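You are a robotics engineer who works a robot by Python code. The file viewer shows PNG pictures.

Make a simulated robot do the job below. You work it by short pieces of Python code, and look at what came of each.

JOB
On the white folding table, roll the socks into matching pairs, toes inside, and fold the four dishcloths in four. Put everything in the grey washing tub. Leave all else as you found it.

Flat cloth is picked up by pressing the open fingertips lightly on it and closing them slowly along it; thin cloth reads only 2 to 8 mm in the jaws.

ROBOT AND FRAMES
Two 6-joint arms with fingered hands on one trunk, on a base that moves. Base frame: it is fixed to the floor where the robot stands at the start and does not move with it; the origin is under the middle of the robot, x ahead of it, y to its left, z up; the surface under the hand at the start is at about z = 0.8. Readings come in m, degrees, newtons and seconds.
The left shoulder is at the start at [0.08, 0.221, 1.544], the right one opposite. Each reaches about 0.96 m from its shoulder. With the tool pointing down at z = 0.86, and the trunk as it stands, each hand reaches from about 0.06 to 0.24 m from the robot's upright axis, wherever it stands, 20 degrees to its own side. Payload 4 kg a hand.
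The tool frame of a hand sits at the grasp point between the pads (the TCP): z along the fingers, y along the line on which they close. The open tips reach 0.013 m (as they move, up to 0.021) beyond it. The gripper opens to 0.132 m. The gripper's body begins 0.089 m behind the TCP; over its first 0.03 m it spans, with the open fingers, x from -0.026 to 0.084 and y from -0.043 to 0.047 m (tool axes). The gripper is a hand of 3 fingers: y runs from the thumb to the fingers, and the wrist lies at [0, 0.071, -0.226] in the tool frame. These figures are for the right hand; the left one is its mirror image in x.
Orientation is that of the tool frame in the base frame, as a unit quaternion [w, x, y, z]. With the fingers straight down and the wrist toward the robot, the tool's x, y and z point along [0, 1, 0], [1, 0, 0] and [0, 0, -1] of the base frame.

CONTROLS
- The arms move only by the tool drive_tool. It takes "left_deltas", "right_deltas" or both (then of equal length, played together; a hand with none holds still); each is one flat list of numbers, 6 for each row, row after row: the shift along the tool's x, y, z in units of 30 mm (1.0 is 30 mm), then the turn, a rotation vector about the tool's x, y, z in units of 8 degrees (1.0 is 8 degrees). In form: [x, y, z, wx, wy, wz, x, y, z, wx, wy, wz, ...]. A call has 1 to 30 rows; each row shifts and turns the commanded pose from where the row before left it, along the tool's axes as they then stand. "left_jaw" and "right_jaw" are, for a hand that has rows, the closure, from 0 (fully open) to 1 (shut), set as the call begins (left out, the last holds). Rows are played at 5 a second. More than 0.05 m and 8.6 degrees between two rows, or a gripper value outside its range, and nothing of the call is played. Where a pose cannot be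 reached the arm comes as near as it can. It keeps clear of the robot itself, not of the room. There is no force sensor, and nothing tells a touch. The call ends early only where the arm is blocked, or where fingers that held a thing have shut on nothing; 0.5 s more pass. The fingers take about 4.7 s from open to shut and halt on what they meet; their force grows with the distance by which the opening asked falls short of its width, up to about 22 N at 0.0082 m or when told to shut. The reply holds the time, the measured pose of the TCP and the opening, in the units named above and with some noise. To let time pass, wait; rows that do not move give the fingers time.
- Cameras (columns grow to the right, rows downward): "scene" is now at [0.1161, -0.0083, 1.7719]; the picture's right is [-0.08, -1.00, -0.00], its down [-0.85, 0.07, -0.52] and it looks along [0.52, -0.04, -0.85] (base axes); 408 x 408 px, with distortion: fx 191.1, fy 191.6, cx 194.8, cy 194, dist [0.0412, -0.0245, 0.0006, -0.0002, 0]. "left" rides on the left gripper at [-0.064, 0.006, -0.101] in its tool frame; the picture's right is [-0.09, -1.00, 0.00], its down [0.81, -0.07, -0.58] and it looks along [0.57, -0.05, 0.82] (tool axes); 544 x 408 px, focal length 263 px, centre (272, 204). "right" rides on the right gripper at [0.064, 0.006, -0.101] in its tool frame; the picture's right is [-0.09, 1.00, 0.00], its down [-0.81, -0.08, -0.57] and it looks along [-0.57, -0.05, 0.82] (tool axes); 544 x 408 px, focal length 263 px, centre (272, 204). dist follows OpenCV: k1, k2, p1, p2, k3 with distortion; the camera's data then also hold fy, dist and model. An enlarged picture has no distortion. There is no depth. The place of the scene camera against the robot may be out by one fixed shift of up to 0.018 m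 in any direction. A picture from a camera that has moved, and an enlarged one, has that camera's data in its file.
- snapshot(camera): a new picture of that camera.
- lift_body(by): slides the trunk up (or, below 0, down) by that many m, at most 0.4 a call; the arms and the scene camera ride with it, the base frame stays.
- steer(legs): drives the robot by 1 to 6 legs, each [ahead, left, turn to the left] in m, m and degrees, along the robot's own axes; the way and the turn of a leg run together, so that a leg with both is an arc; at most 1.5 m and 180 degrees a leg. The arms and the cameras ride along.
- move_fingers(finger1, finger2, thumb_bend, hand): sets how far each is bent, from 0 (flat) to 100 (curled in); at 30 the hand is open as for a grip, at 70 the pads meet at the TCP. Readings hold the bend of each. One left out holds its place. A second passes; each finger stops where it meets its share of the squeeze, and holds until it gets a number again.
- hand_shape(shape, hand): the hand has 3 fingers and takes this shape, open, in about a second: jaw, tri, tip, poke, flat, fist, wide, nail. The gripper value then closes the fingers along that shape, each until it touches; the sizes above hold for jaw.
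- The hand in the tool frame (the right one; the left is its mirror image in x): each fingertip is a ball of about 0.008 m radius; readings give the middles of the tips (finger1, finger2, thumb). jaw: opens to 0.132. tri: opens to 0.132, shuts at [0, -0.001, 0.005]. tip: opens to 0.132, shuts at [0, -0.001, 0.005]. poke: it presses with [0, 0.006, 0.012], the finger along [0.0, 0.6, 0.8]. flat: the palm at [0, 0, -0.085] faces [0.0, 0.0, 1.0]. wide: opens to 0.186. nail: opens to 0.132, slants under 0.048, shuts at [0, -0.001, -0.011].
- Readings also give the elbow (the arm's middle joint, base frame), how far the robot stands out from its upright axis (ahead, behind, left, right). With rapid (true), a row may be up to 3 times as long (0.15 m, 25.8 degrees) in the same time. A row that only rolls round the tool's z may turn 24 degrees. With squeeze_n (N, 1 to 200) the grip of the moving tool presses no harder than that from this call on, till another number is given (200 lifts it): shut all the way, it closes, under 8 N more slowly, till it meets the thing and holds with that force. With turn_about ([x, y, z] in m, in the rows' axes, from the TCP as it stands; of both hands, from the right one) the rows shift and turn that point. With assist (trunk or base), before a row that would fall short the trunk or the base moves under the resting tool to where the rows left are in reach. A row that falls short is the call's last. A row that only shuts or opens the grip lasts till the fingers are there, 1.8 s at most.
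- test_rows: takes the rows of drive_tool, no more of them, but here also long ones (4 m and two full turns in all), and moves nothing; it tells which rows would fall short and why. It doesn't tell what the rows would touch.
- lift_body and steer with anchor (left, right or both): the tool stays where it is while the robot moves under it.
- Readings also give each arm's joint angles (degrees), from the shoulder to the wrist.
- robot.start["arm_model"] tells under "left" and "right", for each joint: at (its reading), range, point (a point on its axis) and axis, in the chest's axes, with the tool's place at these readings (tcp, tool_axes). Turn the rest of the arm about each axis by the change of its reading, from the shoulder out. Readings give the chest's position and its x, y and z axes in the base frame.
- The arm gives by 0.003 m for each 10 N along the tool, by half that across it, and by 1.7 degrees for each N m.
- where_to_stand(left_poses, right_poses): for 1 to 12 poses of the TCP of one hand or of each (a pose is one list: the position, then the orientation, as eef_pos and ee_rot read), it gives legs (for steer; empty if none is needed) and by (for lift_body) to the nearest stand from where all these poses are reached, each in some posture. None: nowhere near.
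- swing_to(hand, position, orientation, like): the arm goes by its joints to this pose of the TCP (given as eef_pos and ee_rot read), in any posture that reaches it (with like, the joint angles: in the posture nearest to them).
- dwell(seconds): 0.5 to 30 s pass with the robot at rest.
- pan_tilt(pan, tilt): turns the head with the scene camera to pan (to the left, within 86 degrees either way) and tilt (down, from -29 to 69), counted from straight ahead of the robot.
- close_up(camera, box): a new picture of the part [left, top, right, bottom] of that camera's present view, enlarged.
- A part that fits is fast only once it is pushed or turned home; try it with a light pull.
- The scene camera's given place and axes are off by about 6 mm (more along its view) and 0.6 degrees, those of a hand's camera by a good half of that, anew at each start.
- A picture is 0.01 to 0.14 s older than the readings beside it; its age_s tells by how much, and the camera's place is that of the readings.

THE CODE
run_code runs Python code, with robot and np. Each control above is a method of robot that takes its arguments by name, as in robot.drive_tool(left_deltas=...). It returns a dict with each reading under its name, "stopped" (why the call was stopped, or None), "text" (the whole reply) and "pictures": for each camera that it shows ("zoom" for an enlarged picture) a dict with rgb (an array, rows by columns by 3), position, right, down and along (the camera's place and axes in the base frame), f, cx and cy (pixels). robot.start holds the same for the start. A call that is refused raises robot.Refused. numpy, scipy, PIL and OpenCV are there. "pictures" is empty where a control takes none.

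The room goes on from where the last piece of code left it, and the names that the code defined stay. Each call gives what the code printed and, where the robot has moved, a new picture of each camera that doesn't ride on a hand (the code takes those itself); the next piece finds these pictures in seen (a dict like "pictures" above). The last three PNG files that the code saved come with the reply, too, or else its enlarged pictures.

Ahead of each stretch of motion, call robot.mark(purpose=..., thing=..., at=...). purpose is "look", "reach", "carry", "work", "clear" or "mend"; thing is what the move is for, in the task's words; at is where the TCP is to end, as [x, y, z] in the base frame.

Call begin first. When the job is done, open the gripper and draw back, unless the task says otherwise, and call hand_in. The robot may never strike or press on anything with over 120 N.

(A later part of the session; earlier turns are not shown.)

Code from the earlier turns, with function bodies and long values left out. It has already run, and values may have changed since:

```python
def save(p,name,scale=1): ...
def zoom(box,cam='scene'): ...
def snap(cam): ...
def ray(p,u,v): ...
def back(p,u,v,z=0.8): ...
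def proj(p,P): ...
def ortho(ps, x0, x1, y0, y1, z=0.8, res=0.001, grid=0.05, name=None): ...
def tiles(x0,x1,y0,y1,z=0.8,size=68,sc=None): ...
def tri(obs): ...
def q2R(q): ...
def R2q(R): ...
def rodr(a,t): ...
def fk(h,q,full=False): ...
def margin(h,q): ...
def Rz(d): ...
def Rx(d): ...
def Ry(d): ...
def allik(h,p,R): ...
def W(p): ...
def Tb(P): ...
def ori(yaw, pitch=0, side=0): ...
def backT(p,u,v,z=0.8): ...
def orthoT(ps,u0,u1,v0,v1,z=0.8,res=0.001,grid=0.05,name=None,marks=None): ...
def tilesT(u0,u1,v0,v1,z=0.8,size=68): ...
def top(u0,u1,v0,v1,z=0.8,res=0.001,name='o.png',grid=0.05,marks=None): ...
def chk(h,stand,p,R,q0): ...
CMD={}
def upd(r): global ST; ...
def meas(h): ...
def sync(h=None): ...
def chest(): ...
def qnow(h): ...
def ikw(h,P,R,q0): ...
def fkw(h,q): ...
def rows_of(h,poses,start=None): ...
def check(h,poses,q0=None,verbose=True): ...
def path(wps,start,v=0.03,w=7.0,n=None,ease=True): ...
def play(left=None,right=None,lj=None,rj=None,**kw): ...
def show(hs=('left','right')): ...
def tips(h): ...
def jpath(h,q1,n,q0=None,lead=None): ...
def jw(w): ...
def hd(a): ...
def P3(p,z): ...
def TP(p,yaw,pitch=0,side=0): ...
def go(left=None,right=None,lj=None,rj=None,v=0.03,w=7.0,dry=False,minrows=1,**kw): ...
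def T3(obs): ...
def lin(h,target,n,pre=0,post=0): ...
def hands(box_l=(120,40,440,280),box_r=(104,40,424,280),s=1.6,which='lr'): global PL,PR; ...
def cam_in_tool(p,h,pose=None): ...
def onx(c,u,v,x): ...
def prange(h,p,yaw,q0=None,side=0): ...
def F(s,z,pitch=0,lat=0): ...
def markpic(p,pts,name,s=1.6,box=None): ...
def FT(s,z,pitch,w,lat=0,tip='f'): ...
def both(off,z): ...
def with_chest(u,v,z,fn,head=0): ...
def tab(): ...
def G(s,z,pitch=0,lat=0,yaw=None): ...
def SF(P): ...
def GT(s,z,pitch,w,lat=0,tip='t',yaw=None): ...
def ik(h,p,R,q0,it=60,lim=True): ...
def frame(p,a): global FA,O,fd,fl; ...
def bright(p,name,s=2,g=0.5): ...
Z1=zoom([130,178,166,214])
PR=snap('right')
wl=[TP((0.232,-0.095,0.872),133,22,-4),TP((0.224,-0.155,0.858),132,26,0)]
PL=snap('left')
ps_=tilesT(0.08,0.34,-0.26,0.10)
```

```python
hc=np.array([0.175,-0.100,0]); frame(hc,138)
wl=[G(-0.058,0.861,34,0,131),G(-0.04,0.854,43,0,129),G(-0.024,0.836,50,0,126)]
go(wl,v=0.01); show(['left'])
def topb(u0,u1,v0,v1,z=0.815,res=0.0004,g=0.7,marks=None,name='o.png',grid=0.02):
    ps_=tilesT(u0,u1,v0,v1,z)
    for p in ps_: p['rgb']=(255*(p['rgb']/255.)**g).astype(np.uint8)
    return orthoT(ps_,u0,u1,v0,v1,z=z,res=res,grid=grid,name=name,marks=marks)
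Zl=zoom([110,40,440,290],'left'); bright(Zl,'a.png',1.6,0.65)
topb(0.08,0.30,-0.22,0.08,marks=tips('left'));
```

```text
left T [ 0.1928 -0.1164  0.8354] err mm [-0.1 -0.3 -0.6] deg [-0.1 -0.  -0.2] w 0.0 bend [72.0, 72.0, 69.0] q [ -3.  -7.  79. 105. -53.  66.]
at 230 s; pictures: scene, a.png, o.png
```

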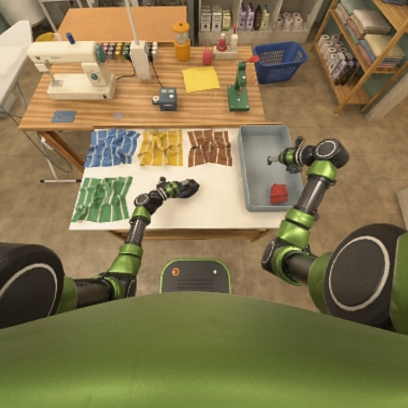

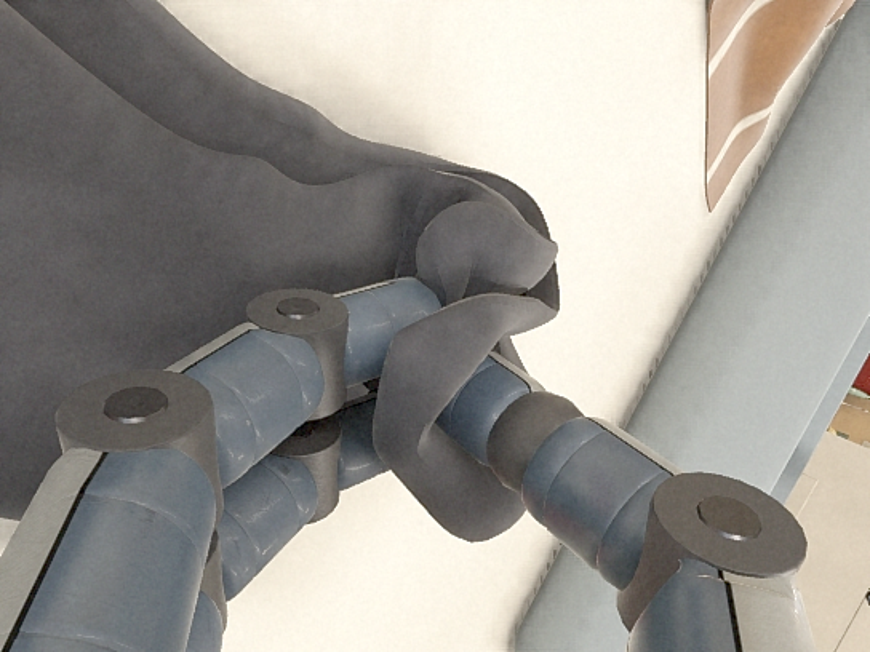

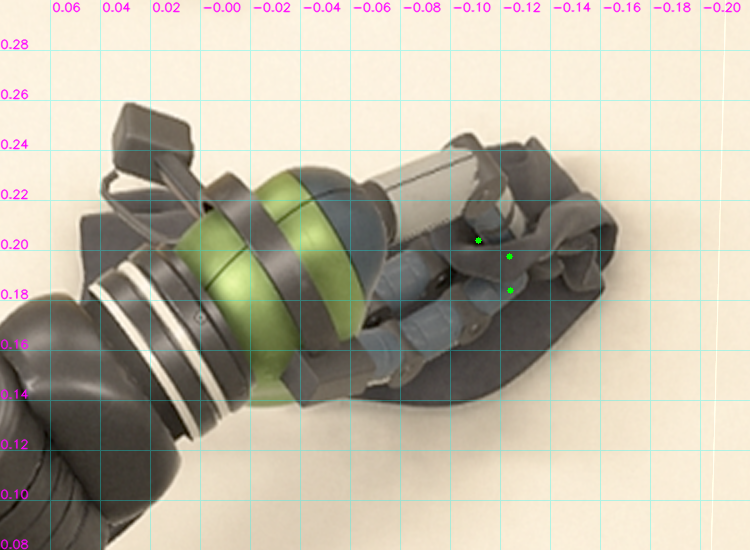

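```python
frame(tips('left')[2],126); print(tips('left')[2])
ps=[GT(s,z,p_,w_) for s,z,p_,w_ in [(0.001,0.84,47,0.0),(0.002,0.84,42,0.003),(0.003,0.839,35,0.008),(0.005,0.838,27,0.014),(0.006,0.837,19,0.019),(0.007,0.836,11,0.025),(0.008,0.835,4,0.03),(0.008,0.835,0,0.03)]]
play(ps,lj=jw(0.03)); show(['left']); print([SF(t) for t in tips('left')])
Zl=zoom([110,30,440,280],'left'); bright(Zl,'a.png',1.6,0.65)
topb(0.08,0.30,-0.22,0.08,marks=tips('left'));
```

```text
[ 0.1977 -0.1236  0.8401]
left T [ 0.1784 -0.0985  0.8382] err mm [-0.5 -0.8 -0.8] deg [ 0.1  0.  -0.1] w 0.0308 bend [61.0, 61.0, 60.0] q [-18.   1.  93.  25. -63. 138.]
[array([ 0.0545, -0.0115,  0.8322]), array([0.0554, 0.0126, 0.8326]), array([0.007 , 0.0007, 0.8344])]
at 232 s; pictures: scene, a.png, o.png
```

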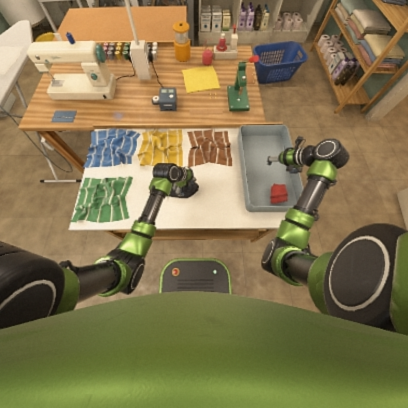

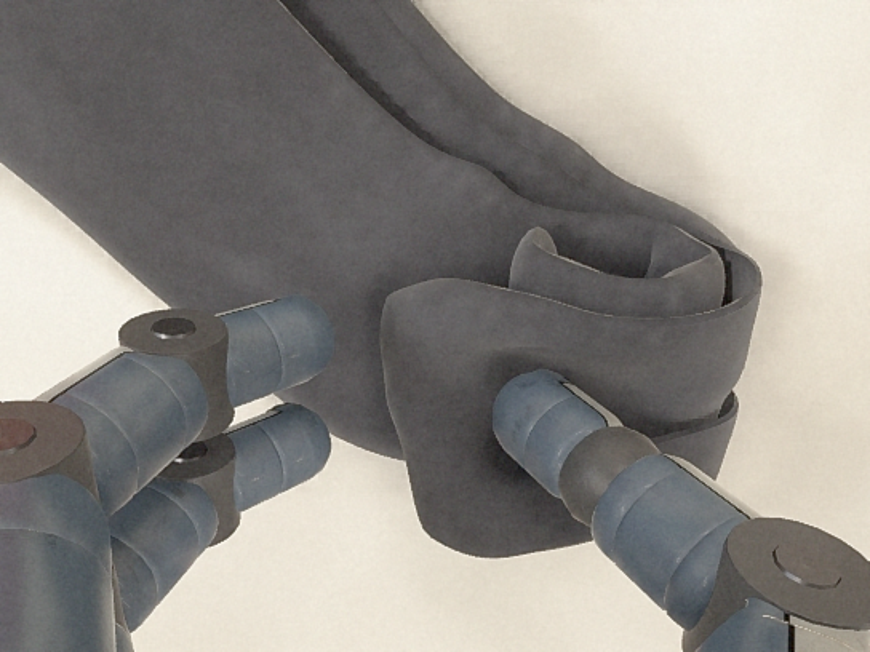

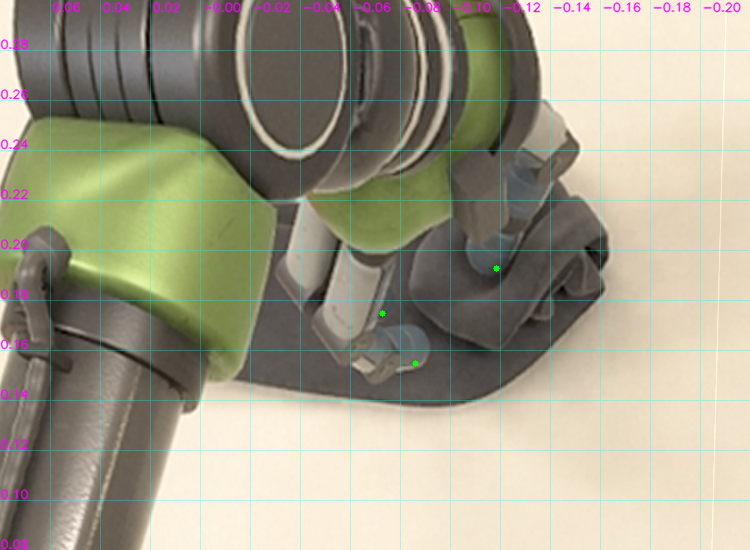

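```python
for nm,a,z in [('nose far',(761,280),0.815),('nose mid',(737,405),0.815),('nose near',(715,480),0.812),('front far',(383,305),0.825),('front near',(425,530),0.825)]: print(nm,backT(Zl,a[0]/1.6,a[1]/1.6,z))
frame((0.213,-0.155),124)
wl=[GT(0.04,0.852,-5,0.035,0.0,yaw=126),GT(-0.014,0.843,-22,0.044,0.0,yaw=125),GT(-0.018,0.8095,-31,0.044,0.0)]
go(wl,lj=jw(0.044),v=0.014,w=5); show(['left']); print([SF(t) for t in tips('left')])
Zl=zoom([110,40,440,290],'left'); bright(Zl,'a.png',1.6,0.65)
```

```text
nose far [ 0.2333 -0.1329  0.815 ]
nose mid [ 0.2146 -0.1529  0.815 ]
nose near [ 0.1992 -0.1688  0.812 ]
front far [ 0.1862 -0.0807  0.825 ]
front near [ 0.1517 -0.1209  0.825 ]
left T [ 0.2103 -0.1522  0.8308] err mm [ 1.  -2.6  1.9] deg [ 0.4 -0.2  0. ] w 0.0427 bend [56.0, 57.0, 57.0] q [-30.  29.  54.   4. -75. 153.]
[array([ 0.0316, -0.0111,  0.8405]), array([0.0326, 0.0126, 0.8413]), array([-0.0196,  0.0002,  0.8142])]
at 234 s; pictures: scene, a.png
```

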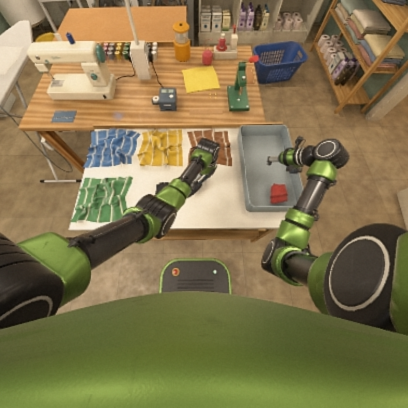

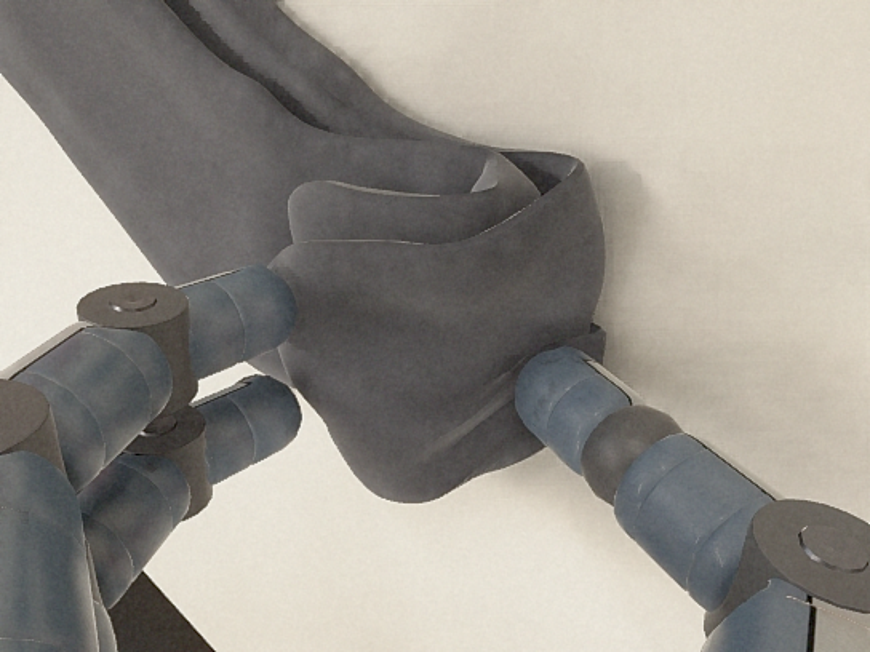

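```python
for nm,a,z in [('leg outer',(0,75),0.805),('leg outer2',(170,280),0.805),('inner corner up',(320,130),0.807),('leg inner up',(165,0),0.807),('leg inner low',(285,5),0.803),('inner corner low',(420,125),0.803),('nose',(603,270),0.81)]: print(nm,backT(Zl,a[0]/1.6,a[1]/1.6,z))
ps=[]
for i in range(8):
    w_=max(0.044-0.0056*(i+0.6),0.003); ps.append(GT(min(-0.018+0.002*i,-0.006),0.8105,-31,w_))
play(ps+[ps[-1]],lj=jw(0.003)); show(['left']); print([SF(t) for t in tips('left')])
bright(zoom([140,50,420,260],'left'),'a.png',1.6,0.65)
```

```text
leg outer [ 0.1515 -0.0146  0.805 ]
leg outer2 [ 0.1483 -0.0821  0.805 ]
inner corner up [ 0.2152 -0.098   0.807 ]
leg inner up [ 0.2078 -0.0559  0.807 ]
leg inner low [ 0.225  -0.0776  0.803 ]
inner corner low [ 0.2297 -0.1123  0.803 ]
nose [ 0.241  -0.1546  0.81  ]
left T [ 0.2129 -0.1561  0.8196] err mm [ 0.4 -1.9  0.3] deg [ 0.1 -0.2  0. ] w 0.0038 bend [68.0, 68.0, 72.0] q [-30.  31.  49.   4. -72. 153.]
[array([ 0.0112, -0.0117,  0.8195]), array([0.0112, 0.0126, 0.8208]), array([-0.0058,  0.0009,  0.8135])]
at 237 s; pictures: scene, a.png
```

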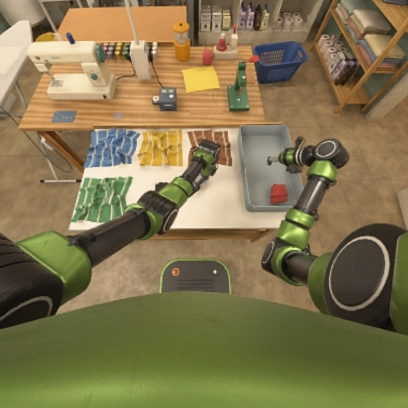

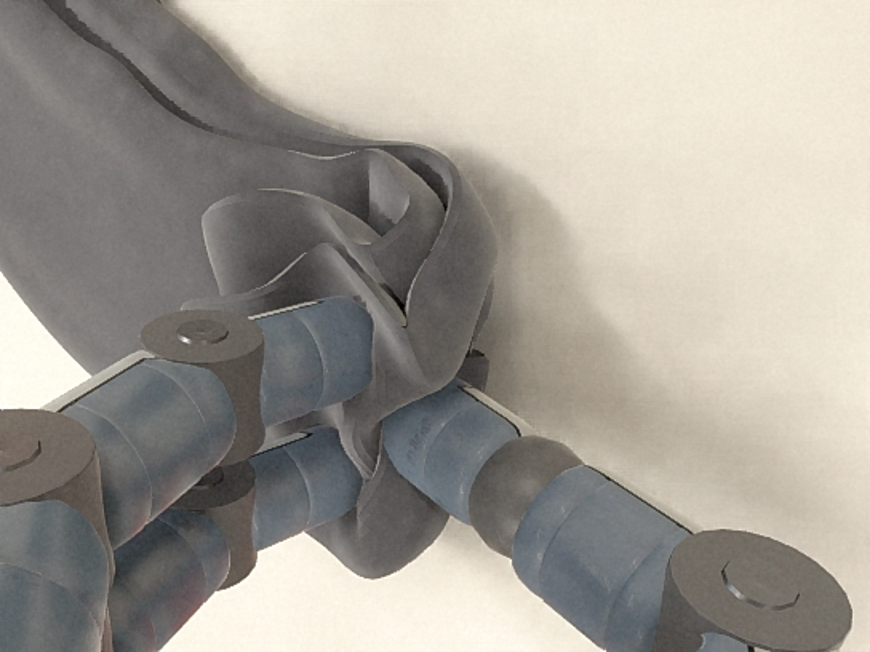

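```python
wl=[TP((0.206,-0.148,0.842),122,-16),TP((0.193,-0.127,0.856),115,8),TP((0.185,-0.097,0.855),106,32),TP((0.184,-0.070,0.843),98,48)]
go(wl,v=0.012,w=6); show(['left']); print(tips('left'))
bright(zoom([110,20,440,270],'left'),'a.png',1.6,0.65)
topb(0.08,0.30,-0.2,0.10,marks=tips('left'));
```

```text
left T [ 0.1835 -0.0707  0.8422] err mm [-0.5 -0.7 -0.8] deg [ 0.  -0.  -0.1] w 0.0014 bend [69.0, 68.0, 70.0] q [  9.   7.  66.  88. -91.  72.]
[[ 0.195  -0.0666  0.832 ]
 [ 0.1712 -0.0689  0.8307]
 [ 0.1847 -0.0798  0.8458]]
at 240 s; pictures: scene, a.png, o.png
```

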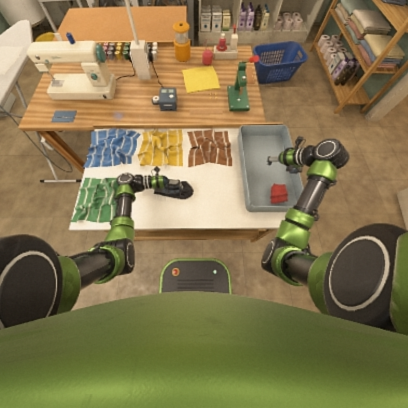

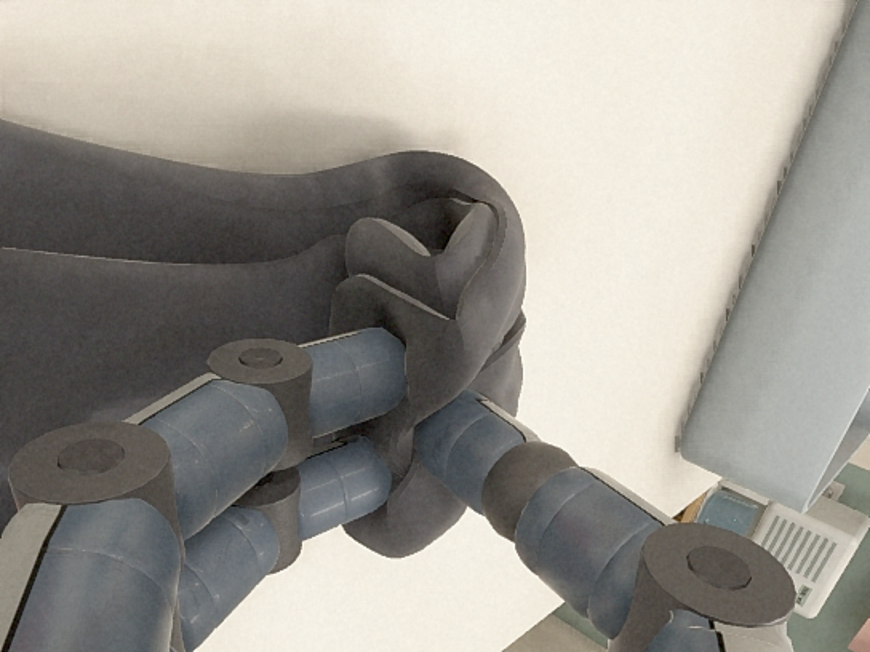

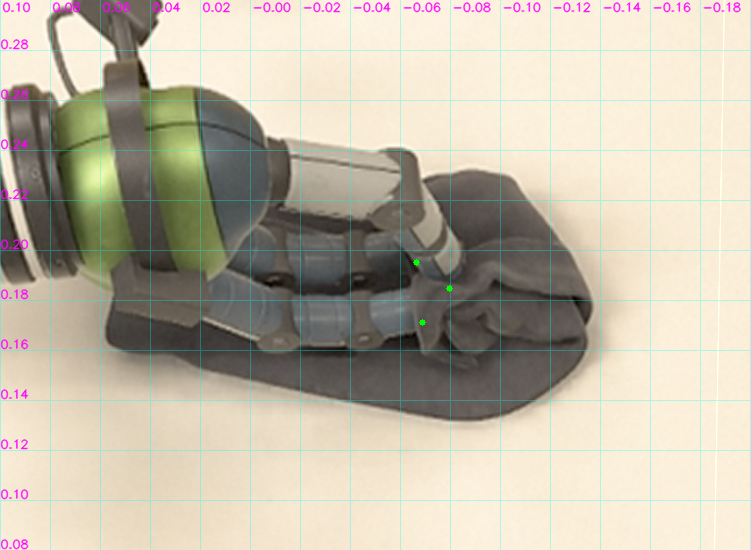

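```python
frame(tips('left')[2],98)
ps=[GT(s,z,p_,w_) for s,z,p_,w_ in [(0.001,0.846,44,0.004),(0.002,0.845,38,0.008),(0.004,0.844,31,0.014),(0.006,0.843,23,0.019),(0.007,0.842,15,0.025),(0.008,0.841,7,0.03),(0.008,0.841,0,0.03)]]
play(ps,lj=jw(0.03)); show(['left']); print([SF(t) for t in tips('left')])
Zl=zoom([110,10,460,280],'left'); bright(Zl,'a.png',1.6,0.65)
topb(0.08,0.30,-0.2,0.10,marks=tips('left'));
```

```text
left T [ 0.1796 -0.0496  0.8441] err mm [-0.7 -1.6 -0.9] deg [-0.1 -0.1 -0.3] w 0.0288 bend [61.0, 61.0, 61.0] q [ -8.   4.  91.  38. -83. 106.]
[array([ 0.0543, -0.0113,  0.8396]), array([0.0537, 0.0133, 0.8384]), array([0.0061, 0.0012, 0.8395])]
at 242 s; pictures: scene, a.png, o.png
```

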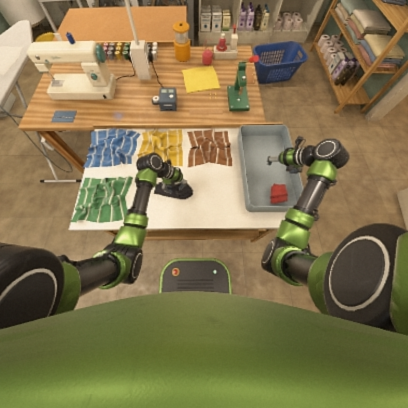

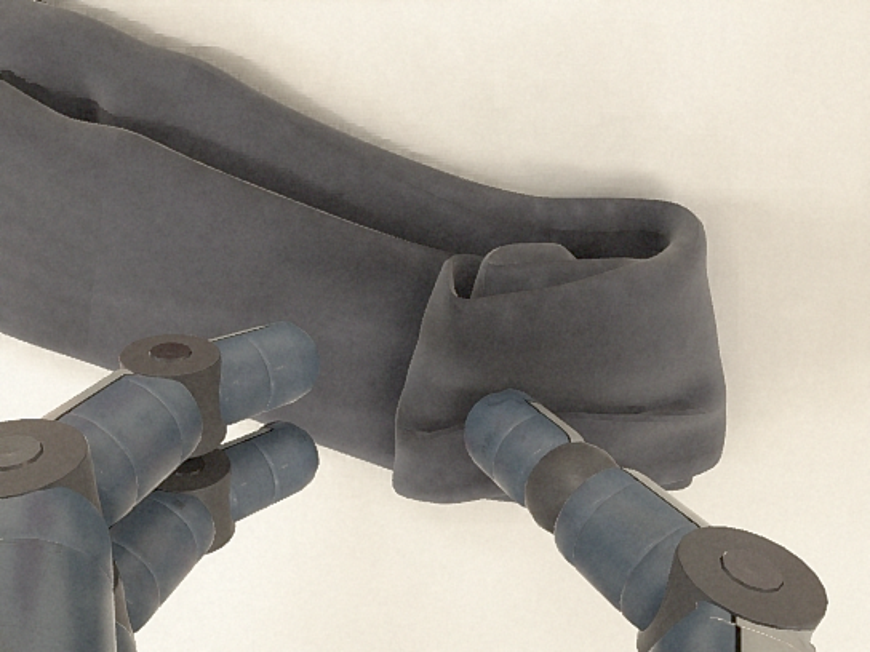

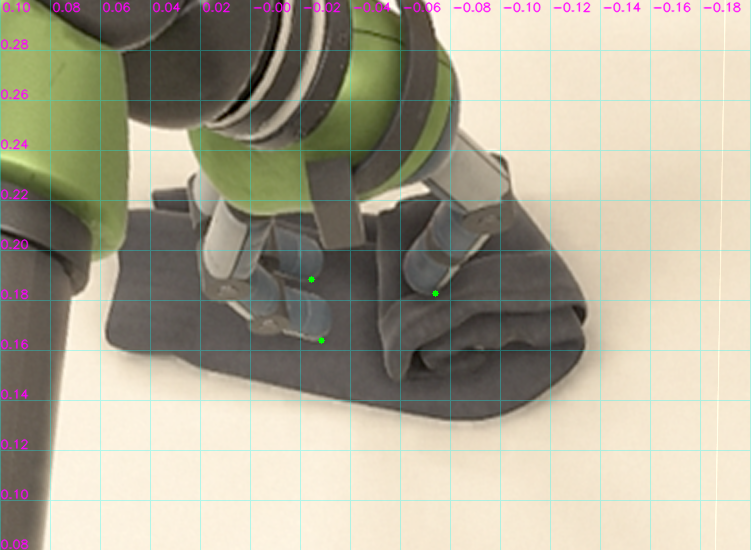

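```python
print(backT(Zl,706/1.6,240/1.6,0.815),backT(Zl,726/1.6,410/1.6,0.817),backT(Zl,690/1.6,483/1.6,0.812))
frame((0.194,-0.122),112)
wl=[GT(0.045,0.858,-5,0.04,0.0,yaw=102),GT(-0.014,0.848,-22,0.05,0.0,yaw=109),GT(-0.021,0.8095,-33,0.052,0.0)]
go(wl,lj=jw(0.052),v=0.014,w=5); show(['left']); print([SF(t) for t in tips('left')])
Zl=zoom([110,40,440,290],'left'); bright(Zl,'a.png',1.6,0.65)
```

```text
[ 0.2225 -0.1003  0.815 ] [ 0.1892 -0.1228  0.817 ] [ 0.1653 -0.1284  0.812 ]
left T [ 0.1918 -0.1185  0.8325] err mm [ 0.1 -2.2  0.6] deg [ 0.2 -0.2  0. ] w 0.0505 bend [54.0, 54.0, 55.0] q [-29.  22.  64.   4. -81. 141.]
[array([ 0.036 , -0.0109,  0.8462]), array([0.0355, 0.0127, 0.846 ]), array([-0.0236,  0.0014,  0.8099])]
at 245 s; pictures: scene, a.png
```

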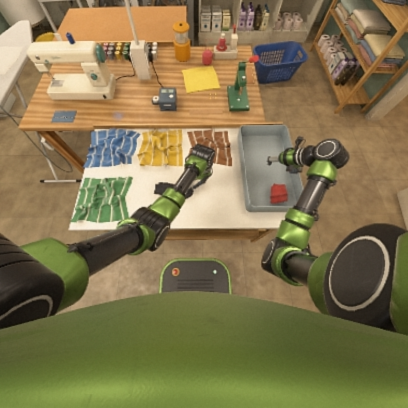

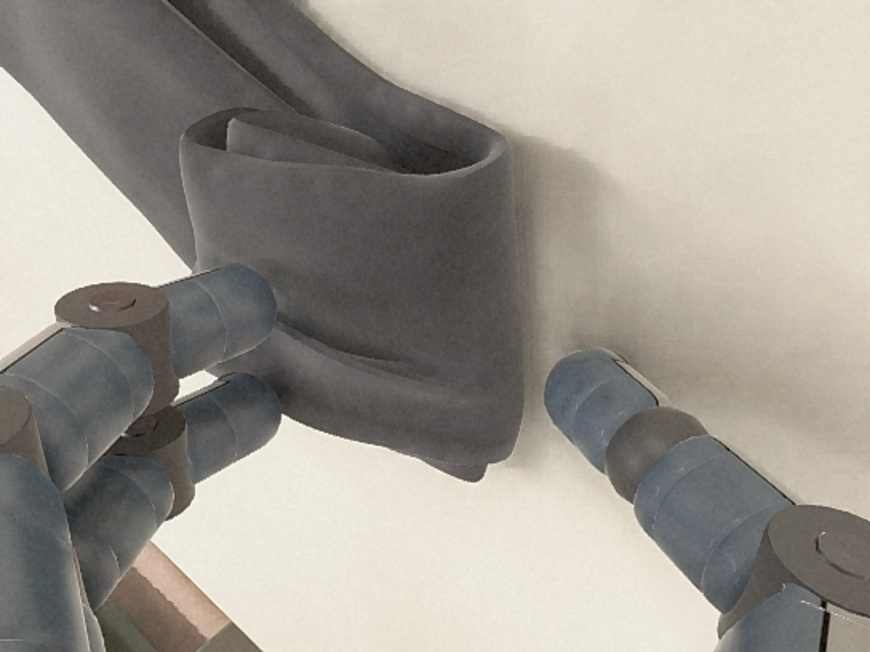

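```python
ps=[]
for i in range(10):
    w_=max(0.052-0.0056*(i+0.6),0.006); ps.append(GT(min(-0.017+0.0035*i,0.007),0.8095,-33,w_,-0.002))
play(ps+[ps[-1]],lj=jw(0.006)); show(['left'])
bright(zoom([130,40,420,260],'left'),'b.png',1.5,0.65)
wl=[TP((0.188,-0.094,0.846),108,-18),TP((0.185,-0.067,0.863),101,6),TP((0.186,-0.034,0.861),93,28),TP((0.19,-0.005,0.847),87,44)]
go(wl,v=0.012,w=6); show(['left']); print(tips('left'))
bright(zoom([110,20,440,270],'left'),'a.png',1.5,0.65)
topb(0.10,0.28,-0.14,0.12,marks=tips('left'));
```

```text
left T [ 0.19   -0.11    0.8192] err mm [-0.3 -2.5 -0.2] deg [ 0.2 -0.2  0. ] w 0.0085 bend [69.0, 69.0, 68.0] q [-29.  22.  63.   4. -79. 140.]
left T [ 0.1901 -0.006   0.8463] err mm [ 0.1 -1.  -0.7] deg [0.  0.  0.2] w 0.0071 bend [69.0, 69.0, 68.0] q [  16.   16.   56.   78. -106.   70.]
[[ 0.2026 -0.0024  0.8351]
 [ 0.1782 -0.0016  0.8363]
 [ 0.1899 -0.0163  0.8514]]
at 251 s; pictures: scene, b.png, a.png, o.png
```

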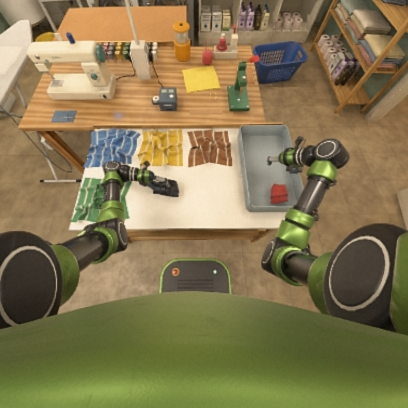

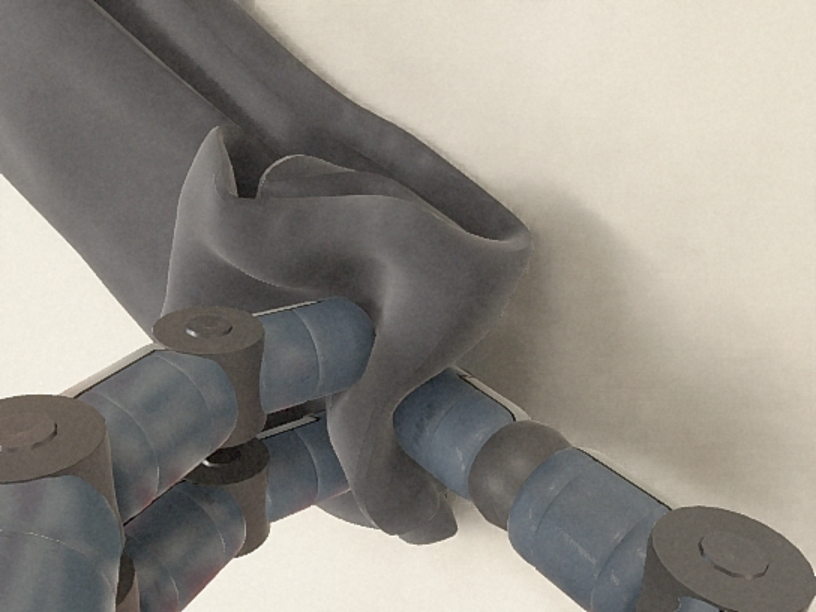

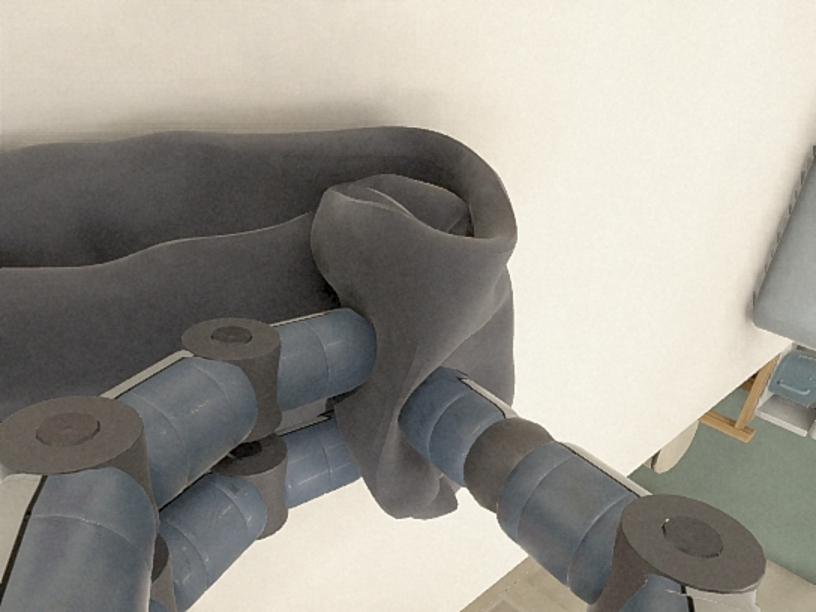

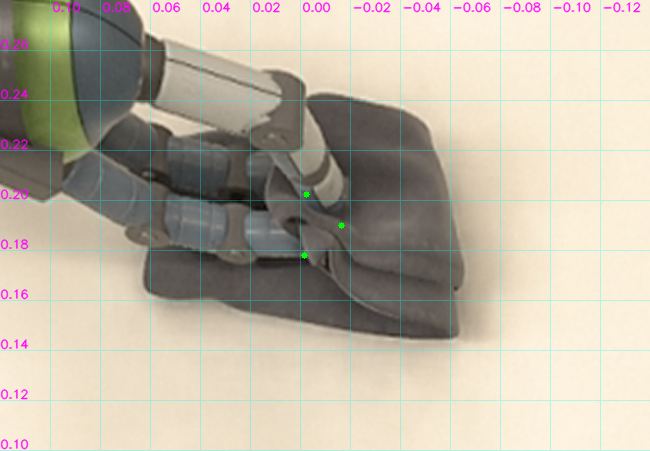

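```python
frame(tips('left')[2],87)
ps=[GT(s,z,p_,w_) for s,z,p_,w_ in [(0.001,0.851,39,0.008),(0.002,0.85,33,0.012),(0.004,0.849,26,0.018),(0.005,0.848,18,0.024),(0.006,0.847,11,0.03),(0.006,0.847,5,0.035),(0.006,0.848,0,0.04)]]
play(ps,lj=jw(0.04)); show(['left'])
Zl=zoom([110,10,460,280],'left'); bright(Zl,'a.png',1.6,0.65)
topb(0.10,0.28,-0.14,0.12,marks=tips('left'),res=0.0003);
```

```text
left T [0.1915 0.0178 0.8515] err mm [-0.3 -0.9 -0.5] deg [-0.1 -0.2  0.1] w 0.04 bend [58.0, 58.0, 58.0] q [  1.   8.  88.  40. -97.  90.]
at 253 s; pictures: scene, a.png, o.png
```

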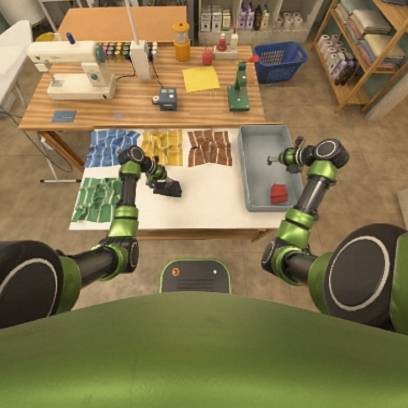

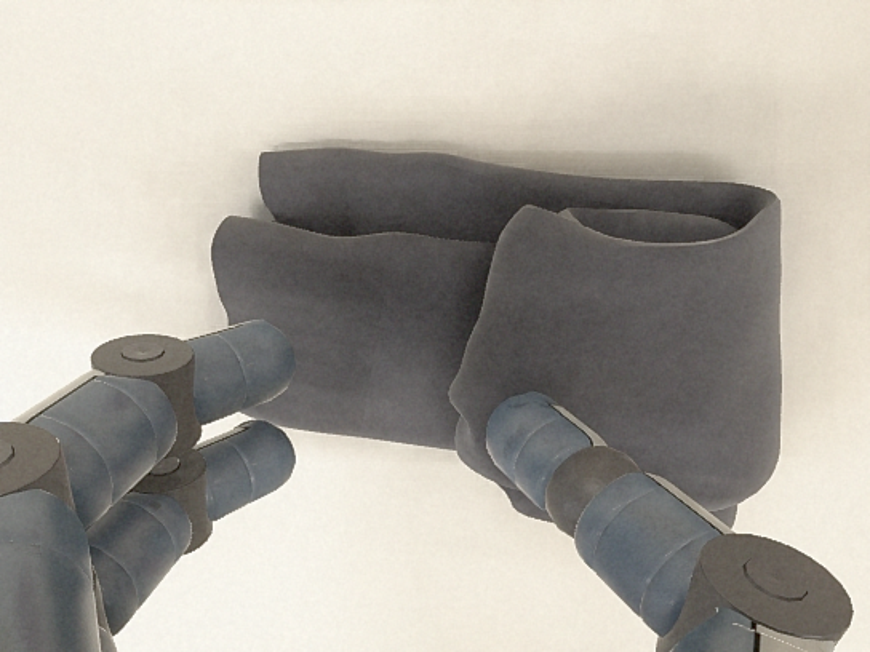

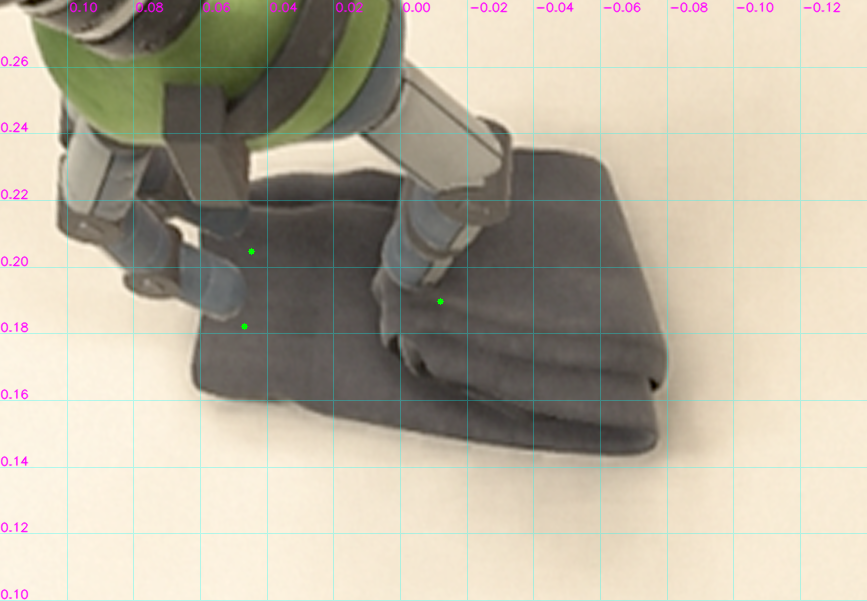

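```python
frame((0.191,-0.070),99)
wl=[GT(0.045,0.862,-5,0.05,0.0,yaw=91),GT(-0.014,0.85,-21,0.056,0.0,yaw=97),GT(-0.02,0.8095,-33,0.056,0.0)]
go(wl,lj=jw(0.056),v=0.014,w=5); show(['left']); print([SF(t) for t in tips('left')])
Zl=zoom([110,30,440,280],'left'); bright(Zl,'a.png',1.6,0.65)
```

```text
left T [ 0.1895 -0.0632  0.8332] err mm [-0.1 -1.9  0.2] deg [ 0.  -0.1  0.1] w 0.0549 bend [54.0, 53.0, 53.0] q [-25.  16.  74.   6. -86. 124.]
[array([ 0.0393, -0.0116,  0.8478]), array([0.0387, 0.0128, 0.8472]), array([-0.0214,  0.0007,  0.8102])]
at 255 s; pictures: scene, a.png
```

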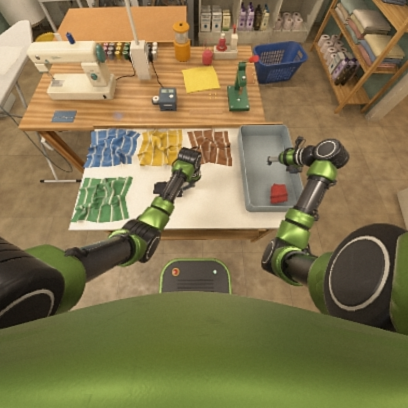

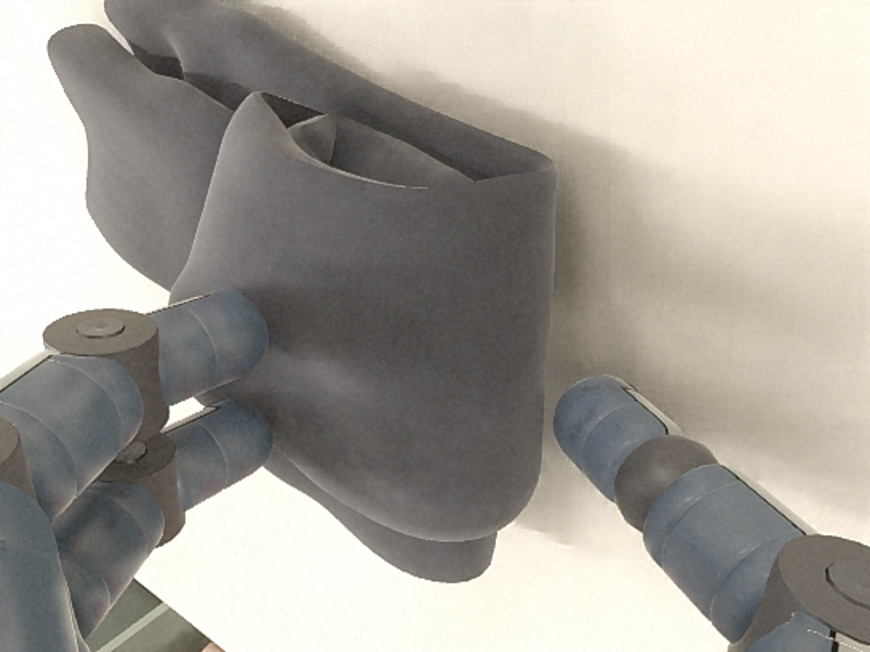

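```python
ps=[]
for i in range(10):
    w_=max(0.056-0.0056*(i+0.6),0.011); ps.append(GT(min(-0.017+0.0036*i,0.012),0.8095,-33,w_))
play(ps+[ps[-1]],lj=jw(0.011)); show(['left'])
wl=[TP((0.188,-0.036,0.845),97,-18),TP((0.188,-0.008,0.862),93,5),TP((0.191,0.026,0.862),89,26),TP((0.195,0.055,0.85),87,42)]
go(wl,v=0.012,w=6); show(['left']); print(tips('left'))
bright(zoom([110,10,440,270],'left'),'a.png',1.5,0.65)
topb(0.10,0.28,-0.08,0.16,marks=tips('left'),res=0.0003);
```

```text
left T [ 0.1873 -0.0501  0.8203] err mm [-0.3 -1.8 -0.5] deg [ 0.  -0.1  0.1] w 0.0122 bend [67.0, 68.0, 67.0] q [-24.  15.  74.   6. -84. 122.]
left T [0.1952 0.0544 0.849 ] err mm [ 0.2 -0.6 -1. ] deg [-0.1  0.   0. ] w 0.0094 bend [67.0, 67.0, 67.0] q [  22.   20.   53.   74. -111.   68.]
[[0.2073 0.0595 0.8355]
 [0.1837 0.061  0.8363]
 [0.1952 0.041  0.8559]]
at 262 s; pictures: scene, a.png, o.png
```

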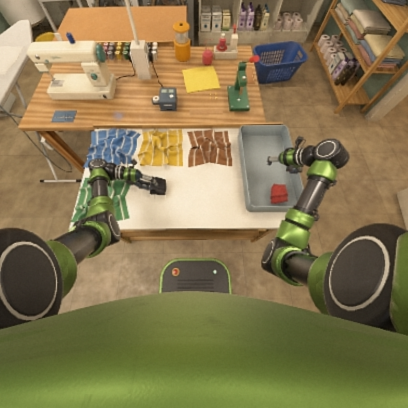

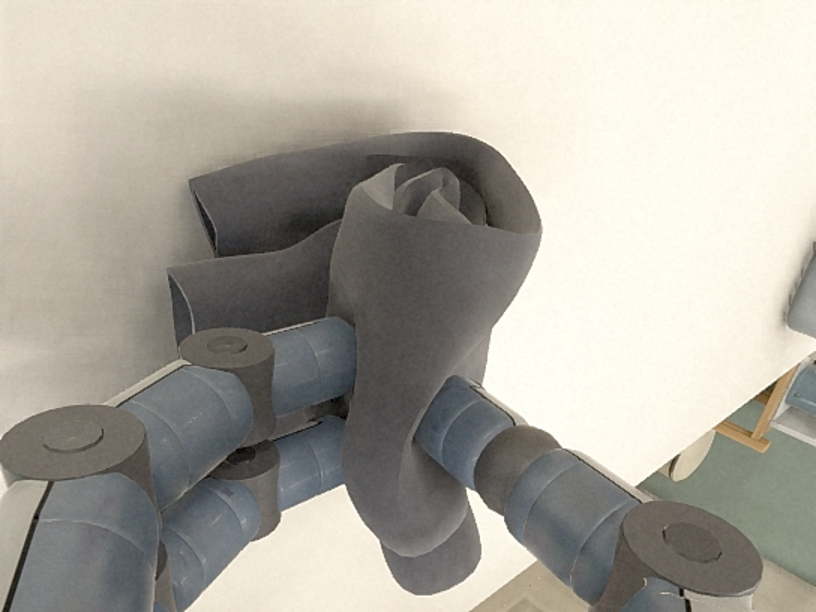

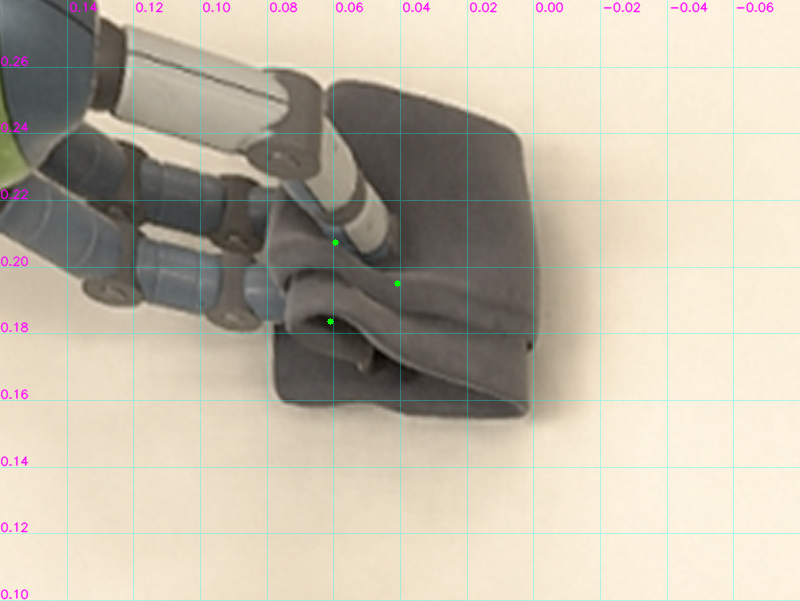

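```python
frame(tips('left')[2],87)
ps=[GT(s,z,p_,w_) for s,z,p_,w_ in [(0.005,0.856,42,0.011),(0.011,0.856,42,0.011)]]
play(ps)
ps=[GT(s+0.011,z,p_,w_) for s,z,p_,w_ in [(0.001,0.856,38,0.013),(0.002,0.856,32,0.018),(0.003,0.855,26,0.024),(0.004,0.854,20,0.029),(0.004,0.854,14,0.035),(0.004,0.854,8,0.041),(0.004,0.855,3,0.046),(0.004,0.86,0,0.05)]]
play(ps,lj=jw(0.05))
robot.mark(purpose='clear',thing='dark socks',at=W((0.17,0.24,0.93)).tolist())
go([GT(0.015,0.89,0,0.05,yaw=94),TP((0.17,0.24,0.93),120,10)],[TP((0.2,-0.33,0.96),-100,0,-10),TP((0.198,-0.15,0.93),-94,0,-2)],rj=jw(0.105),v=0.03); show()
topb(0.10,0.28,-0.06,0.16,z=0.82,res=0.0003);
```

```text
left T [0.1698 0.2398 0.9286] err mm [-0.2 -0.2 -1.4] deg [ 0.4 -0.1  0.1] w 0.0488 bend [55.0, 55.0, 55.0] q [  36.    9.   97.   52. -104.   98.]
right T [ 0.1979 -0.1501  0.9302] err mm [-0.1 -0.1  0.2] deg [-0.  -0.2 -0.2] w 0.1038 bend [38.0, 38.0, 39.0] q [-19.  11.  97.  36. -89. 117.]
at 269 s; pictures: scene, o.png
```

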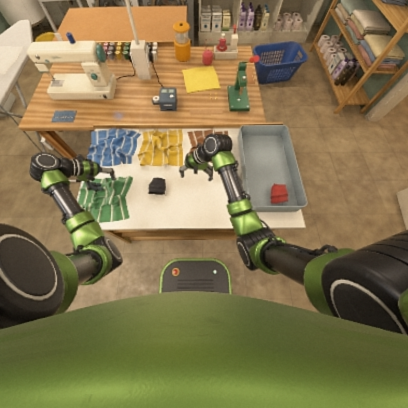

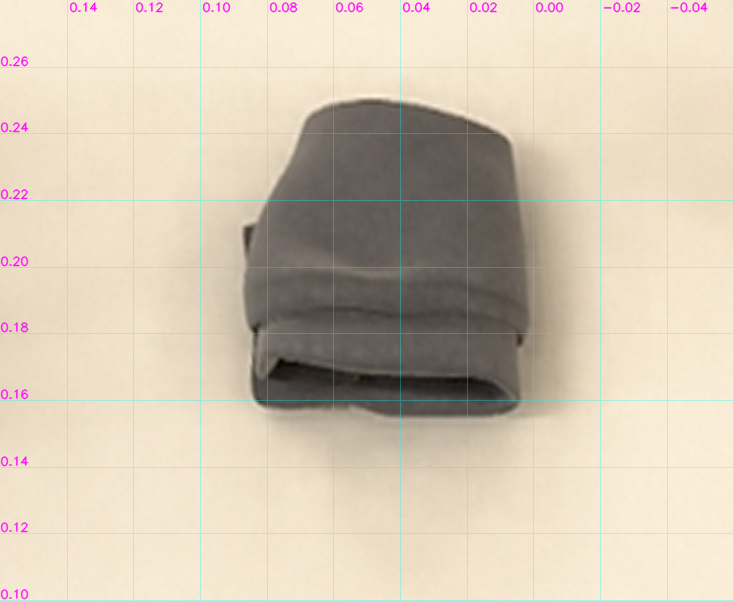

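```python
robot.mark(purpose='reach',thing='rolled dark socks',at=W((0.198,0.044,0.815)).tolist())
go(None,[TP((0.198,0.02,0.905),-91),TP((0.198,0.044,0.865),-90),TP((0.198,0.044,0.8145),-90)],v=0.025); show(['right'])
bright(snap('right'),'b.png',1.3,0.7)
play(None,[CMD['right']]*13,rj=jw(0.026)); show(['right'])
robot.mark(purpose='carry',thing='rolled dark socks',at=W((0.15,-0.452,0.827)).tolist())
go(None,[TP((0.197,0.036,0.87),-91),TP((0.19,-0.1,0.935),-97)],v=0.025); show(['right'])
bright(zoom([110,30,430,270],'right'),'a.png',1.5,0.7); bright(zoom([165,155,215,205]),'c.png',1.6,0.7)
```

```text
right T [0.1973 0.0437 0.8148] err mm [-0.7 -0.3  0.3] deg [-0.2 -0.1 -0. ] w 0.1038 bend [38.0, 38.0, 39.0] q [-38.  30.  49.  37. -58. 114.]
right T [0.1973 0.0435 0.8151] err mm [-0.7 -0.5  0.6] deg [-0.2  0.  -0. ] w 0.0176 bend [64.0, 65.0, 65.0] q [-38.  30.  50.  37. -58. 114.]
right T [ 0.1895 -0.1008  0.9353] err mm [-0.5 -0.8  0.3] deg [ 0.   0.1 -0.2] w 0.0175 bend [64.0, 65.0, 65.0] q [-25.  13.  95.  33. -85. 125.]
at 278 s; pictures: scene, b.png, a.png, c.png
```

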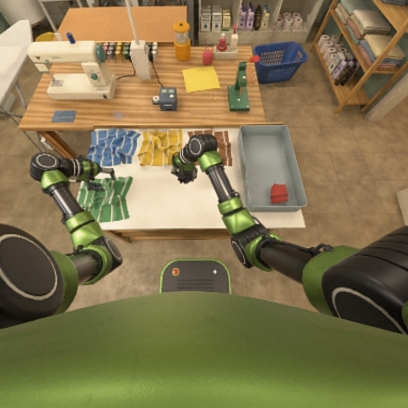

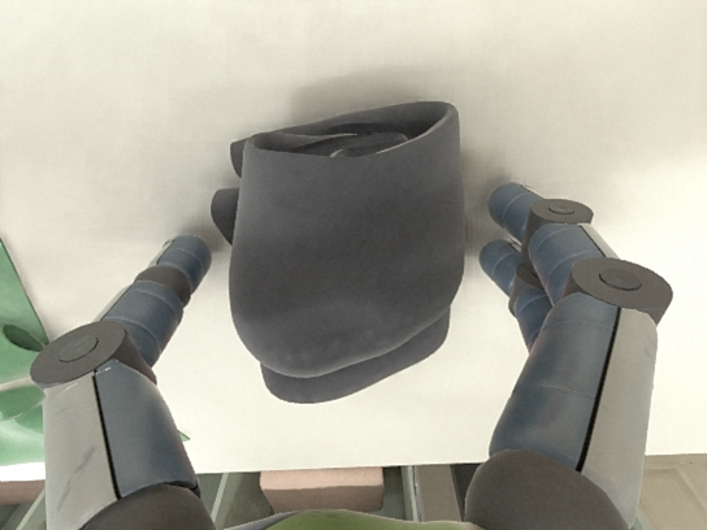

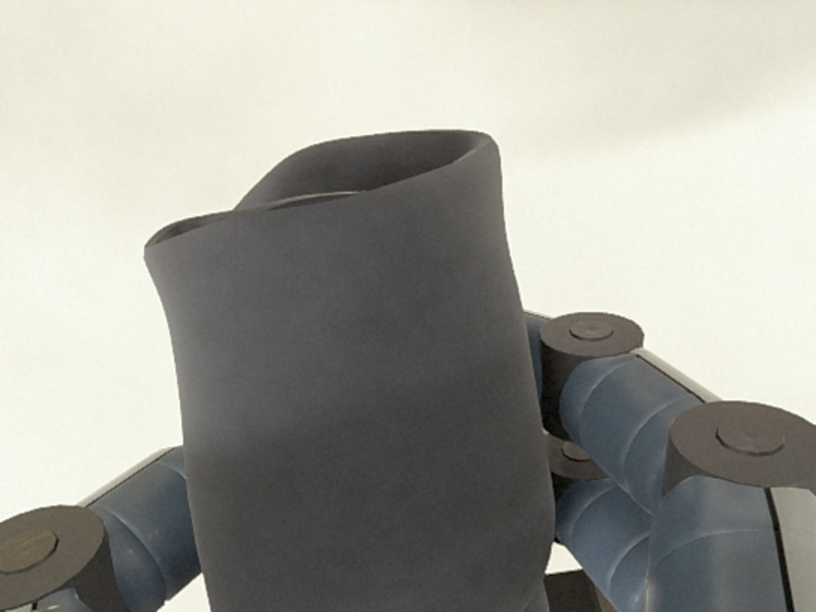

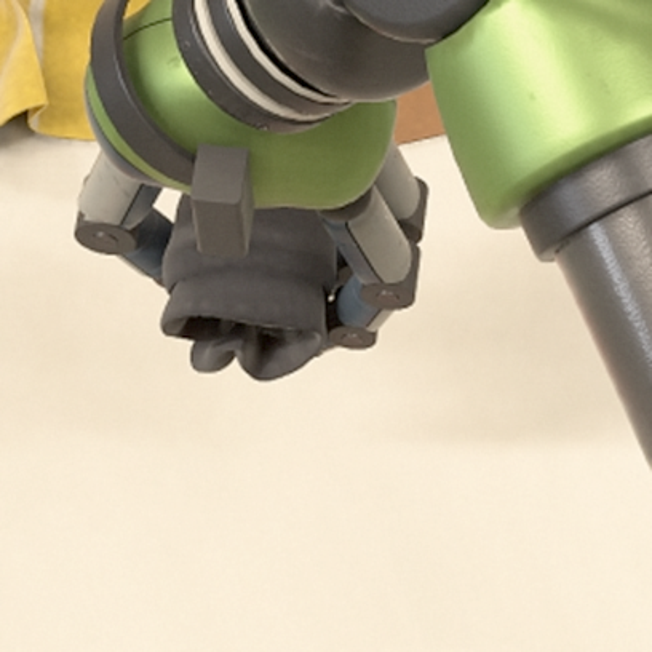

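```python
top(0.04,0.56,-0.68,-0.34,z=0.805,res=0.0007,grid=0.05,name='a.png');
top(0.04,0.56,-0.68,-0.34,z=0.885,res=0.0007,grid=0.05,name='b.png');
wr=[TP((0.18,-0.28,0.945),-125),TP((0.166,-0.43,0.94),-155),TP((0.163,-0.452,0.88),-166),TP((0.162,-0.452,0.826),-168)]
go(None,wr,v=0.03,dry=True);
```

```text
right rows 16 min margin 26 max joint step 7 bad [] end q [ 18.  -5.  98.  22. -58. 145.]
at 278 s; pictures: a.png, b.png
```

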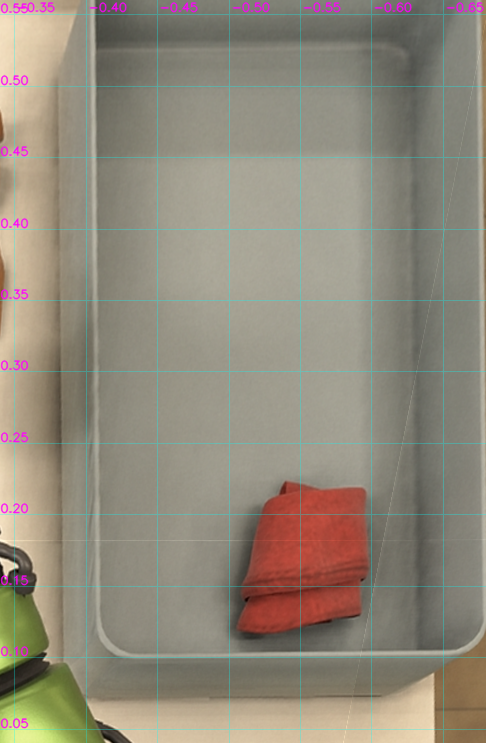

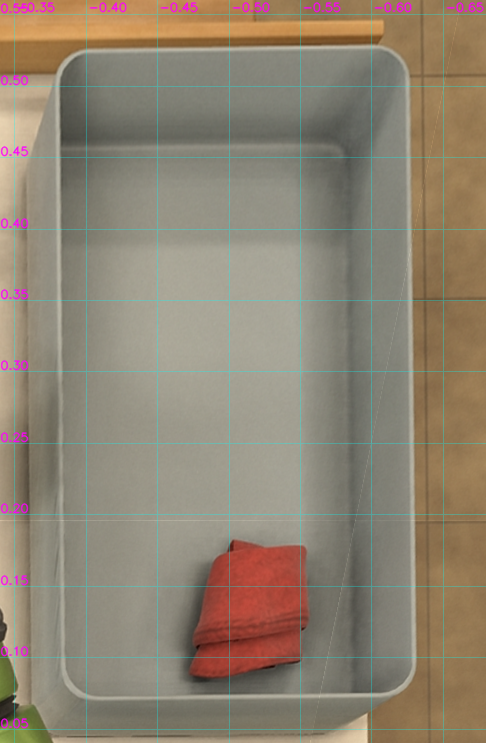

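```python
wr=[TP((0.18,-0.28,0.945),-125),TP((0.16,-0.425,0.94),-155),TP((0.154,-0.447,0.88),-166),TP((0.153,-0.448,0.8255),-168)]
go(None,wr,v=0.03); show(['right'])
robot.mark(purpose='clear',thing='rolled dark socks',at=W((0.16,-0.45,0.94)).tolist())
play(None,lin('right',TP((0.155,-0.448,0.8265),-168),4,post=7),rj=jw(0.08)); show(['right'])
go(None,[TP((0.155,-0.448,0.88),-168),TP((0.165,-0.44,0.935),-160)],v=0.02)
bright(snap('right'),'a.png',1.5,0.7)
bright(zoom([240,160,310,230]),'c.png',1.8,0.8)
```

```text
right T [ 0.1529 -0.449   0.8259] err mm [-0.1 -1.   0.4] deg [-0.3 -0.  -0. ] w 0.0173 bend [64.0, 65.0, 65.0] q [ 17.  -7. 100.  22. -59. 145.]
right T [ 0.1554 -0.4489  0.8269] err mm [ 0.4 -0.9  0.4] deg [-0.3 -0.  -0.1] w 0.0788 bend [46.0, 46.0, 46.0] q [ 17.  -6. 100.  21. -59. 145.]
at 287 s; pictures: scene, a.png, c.png
```

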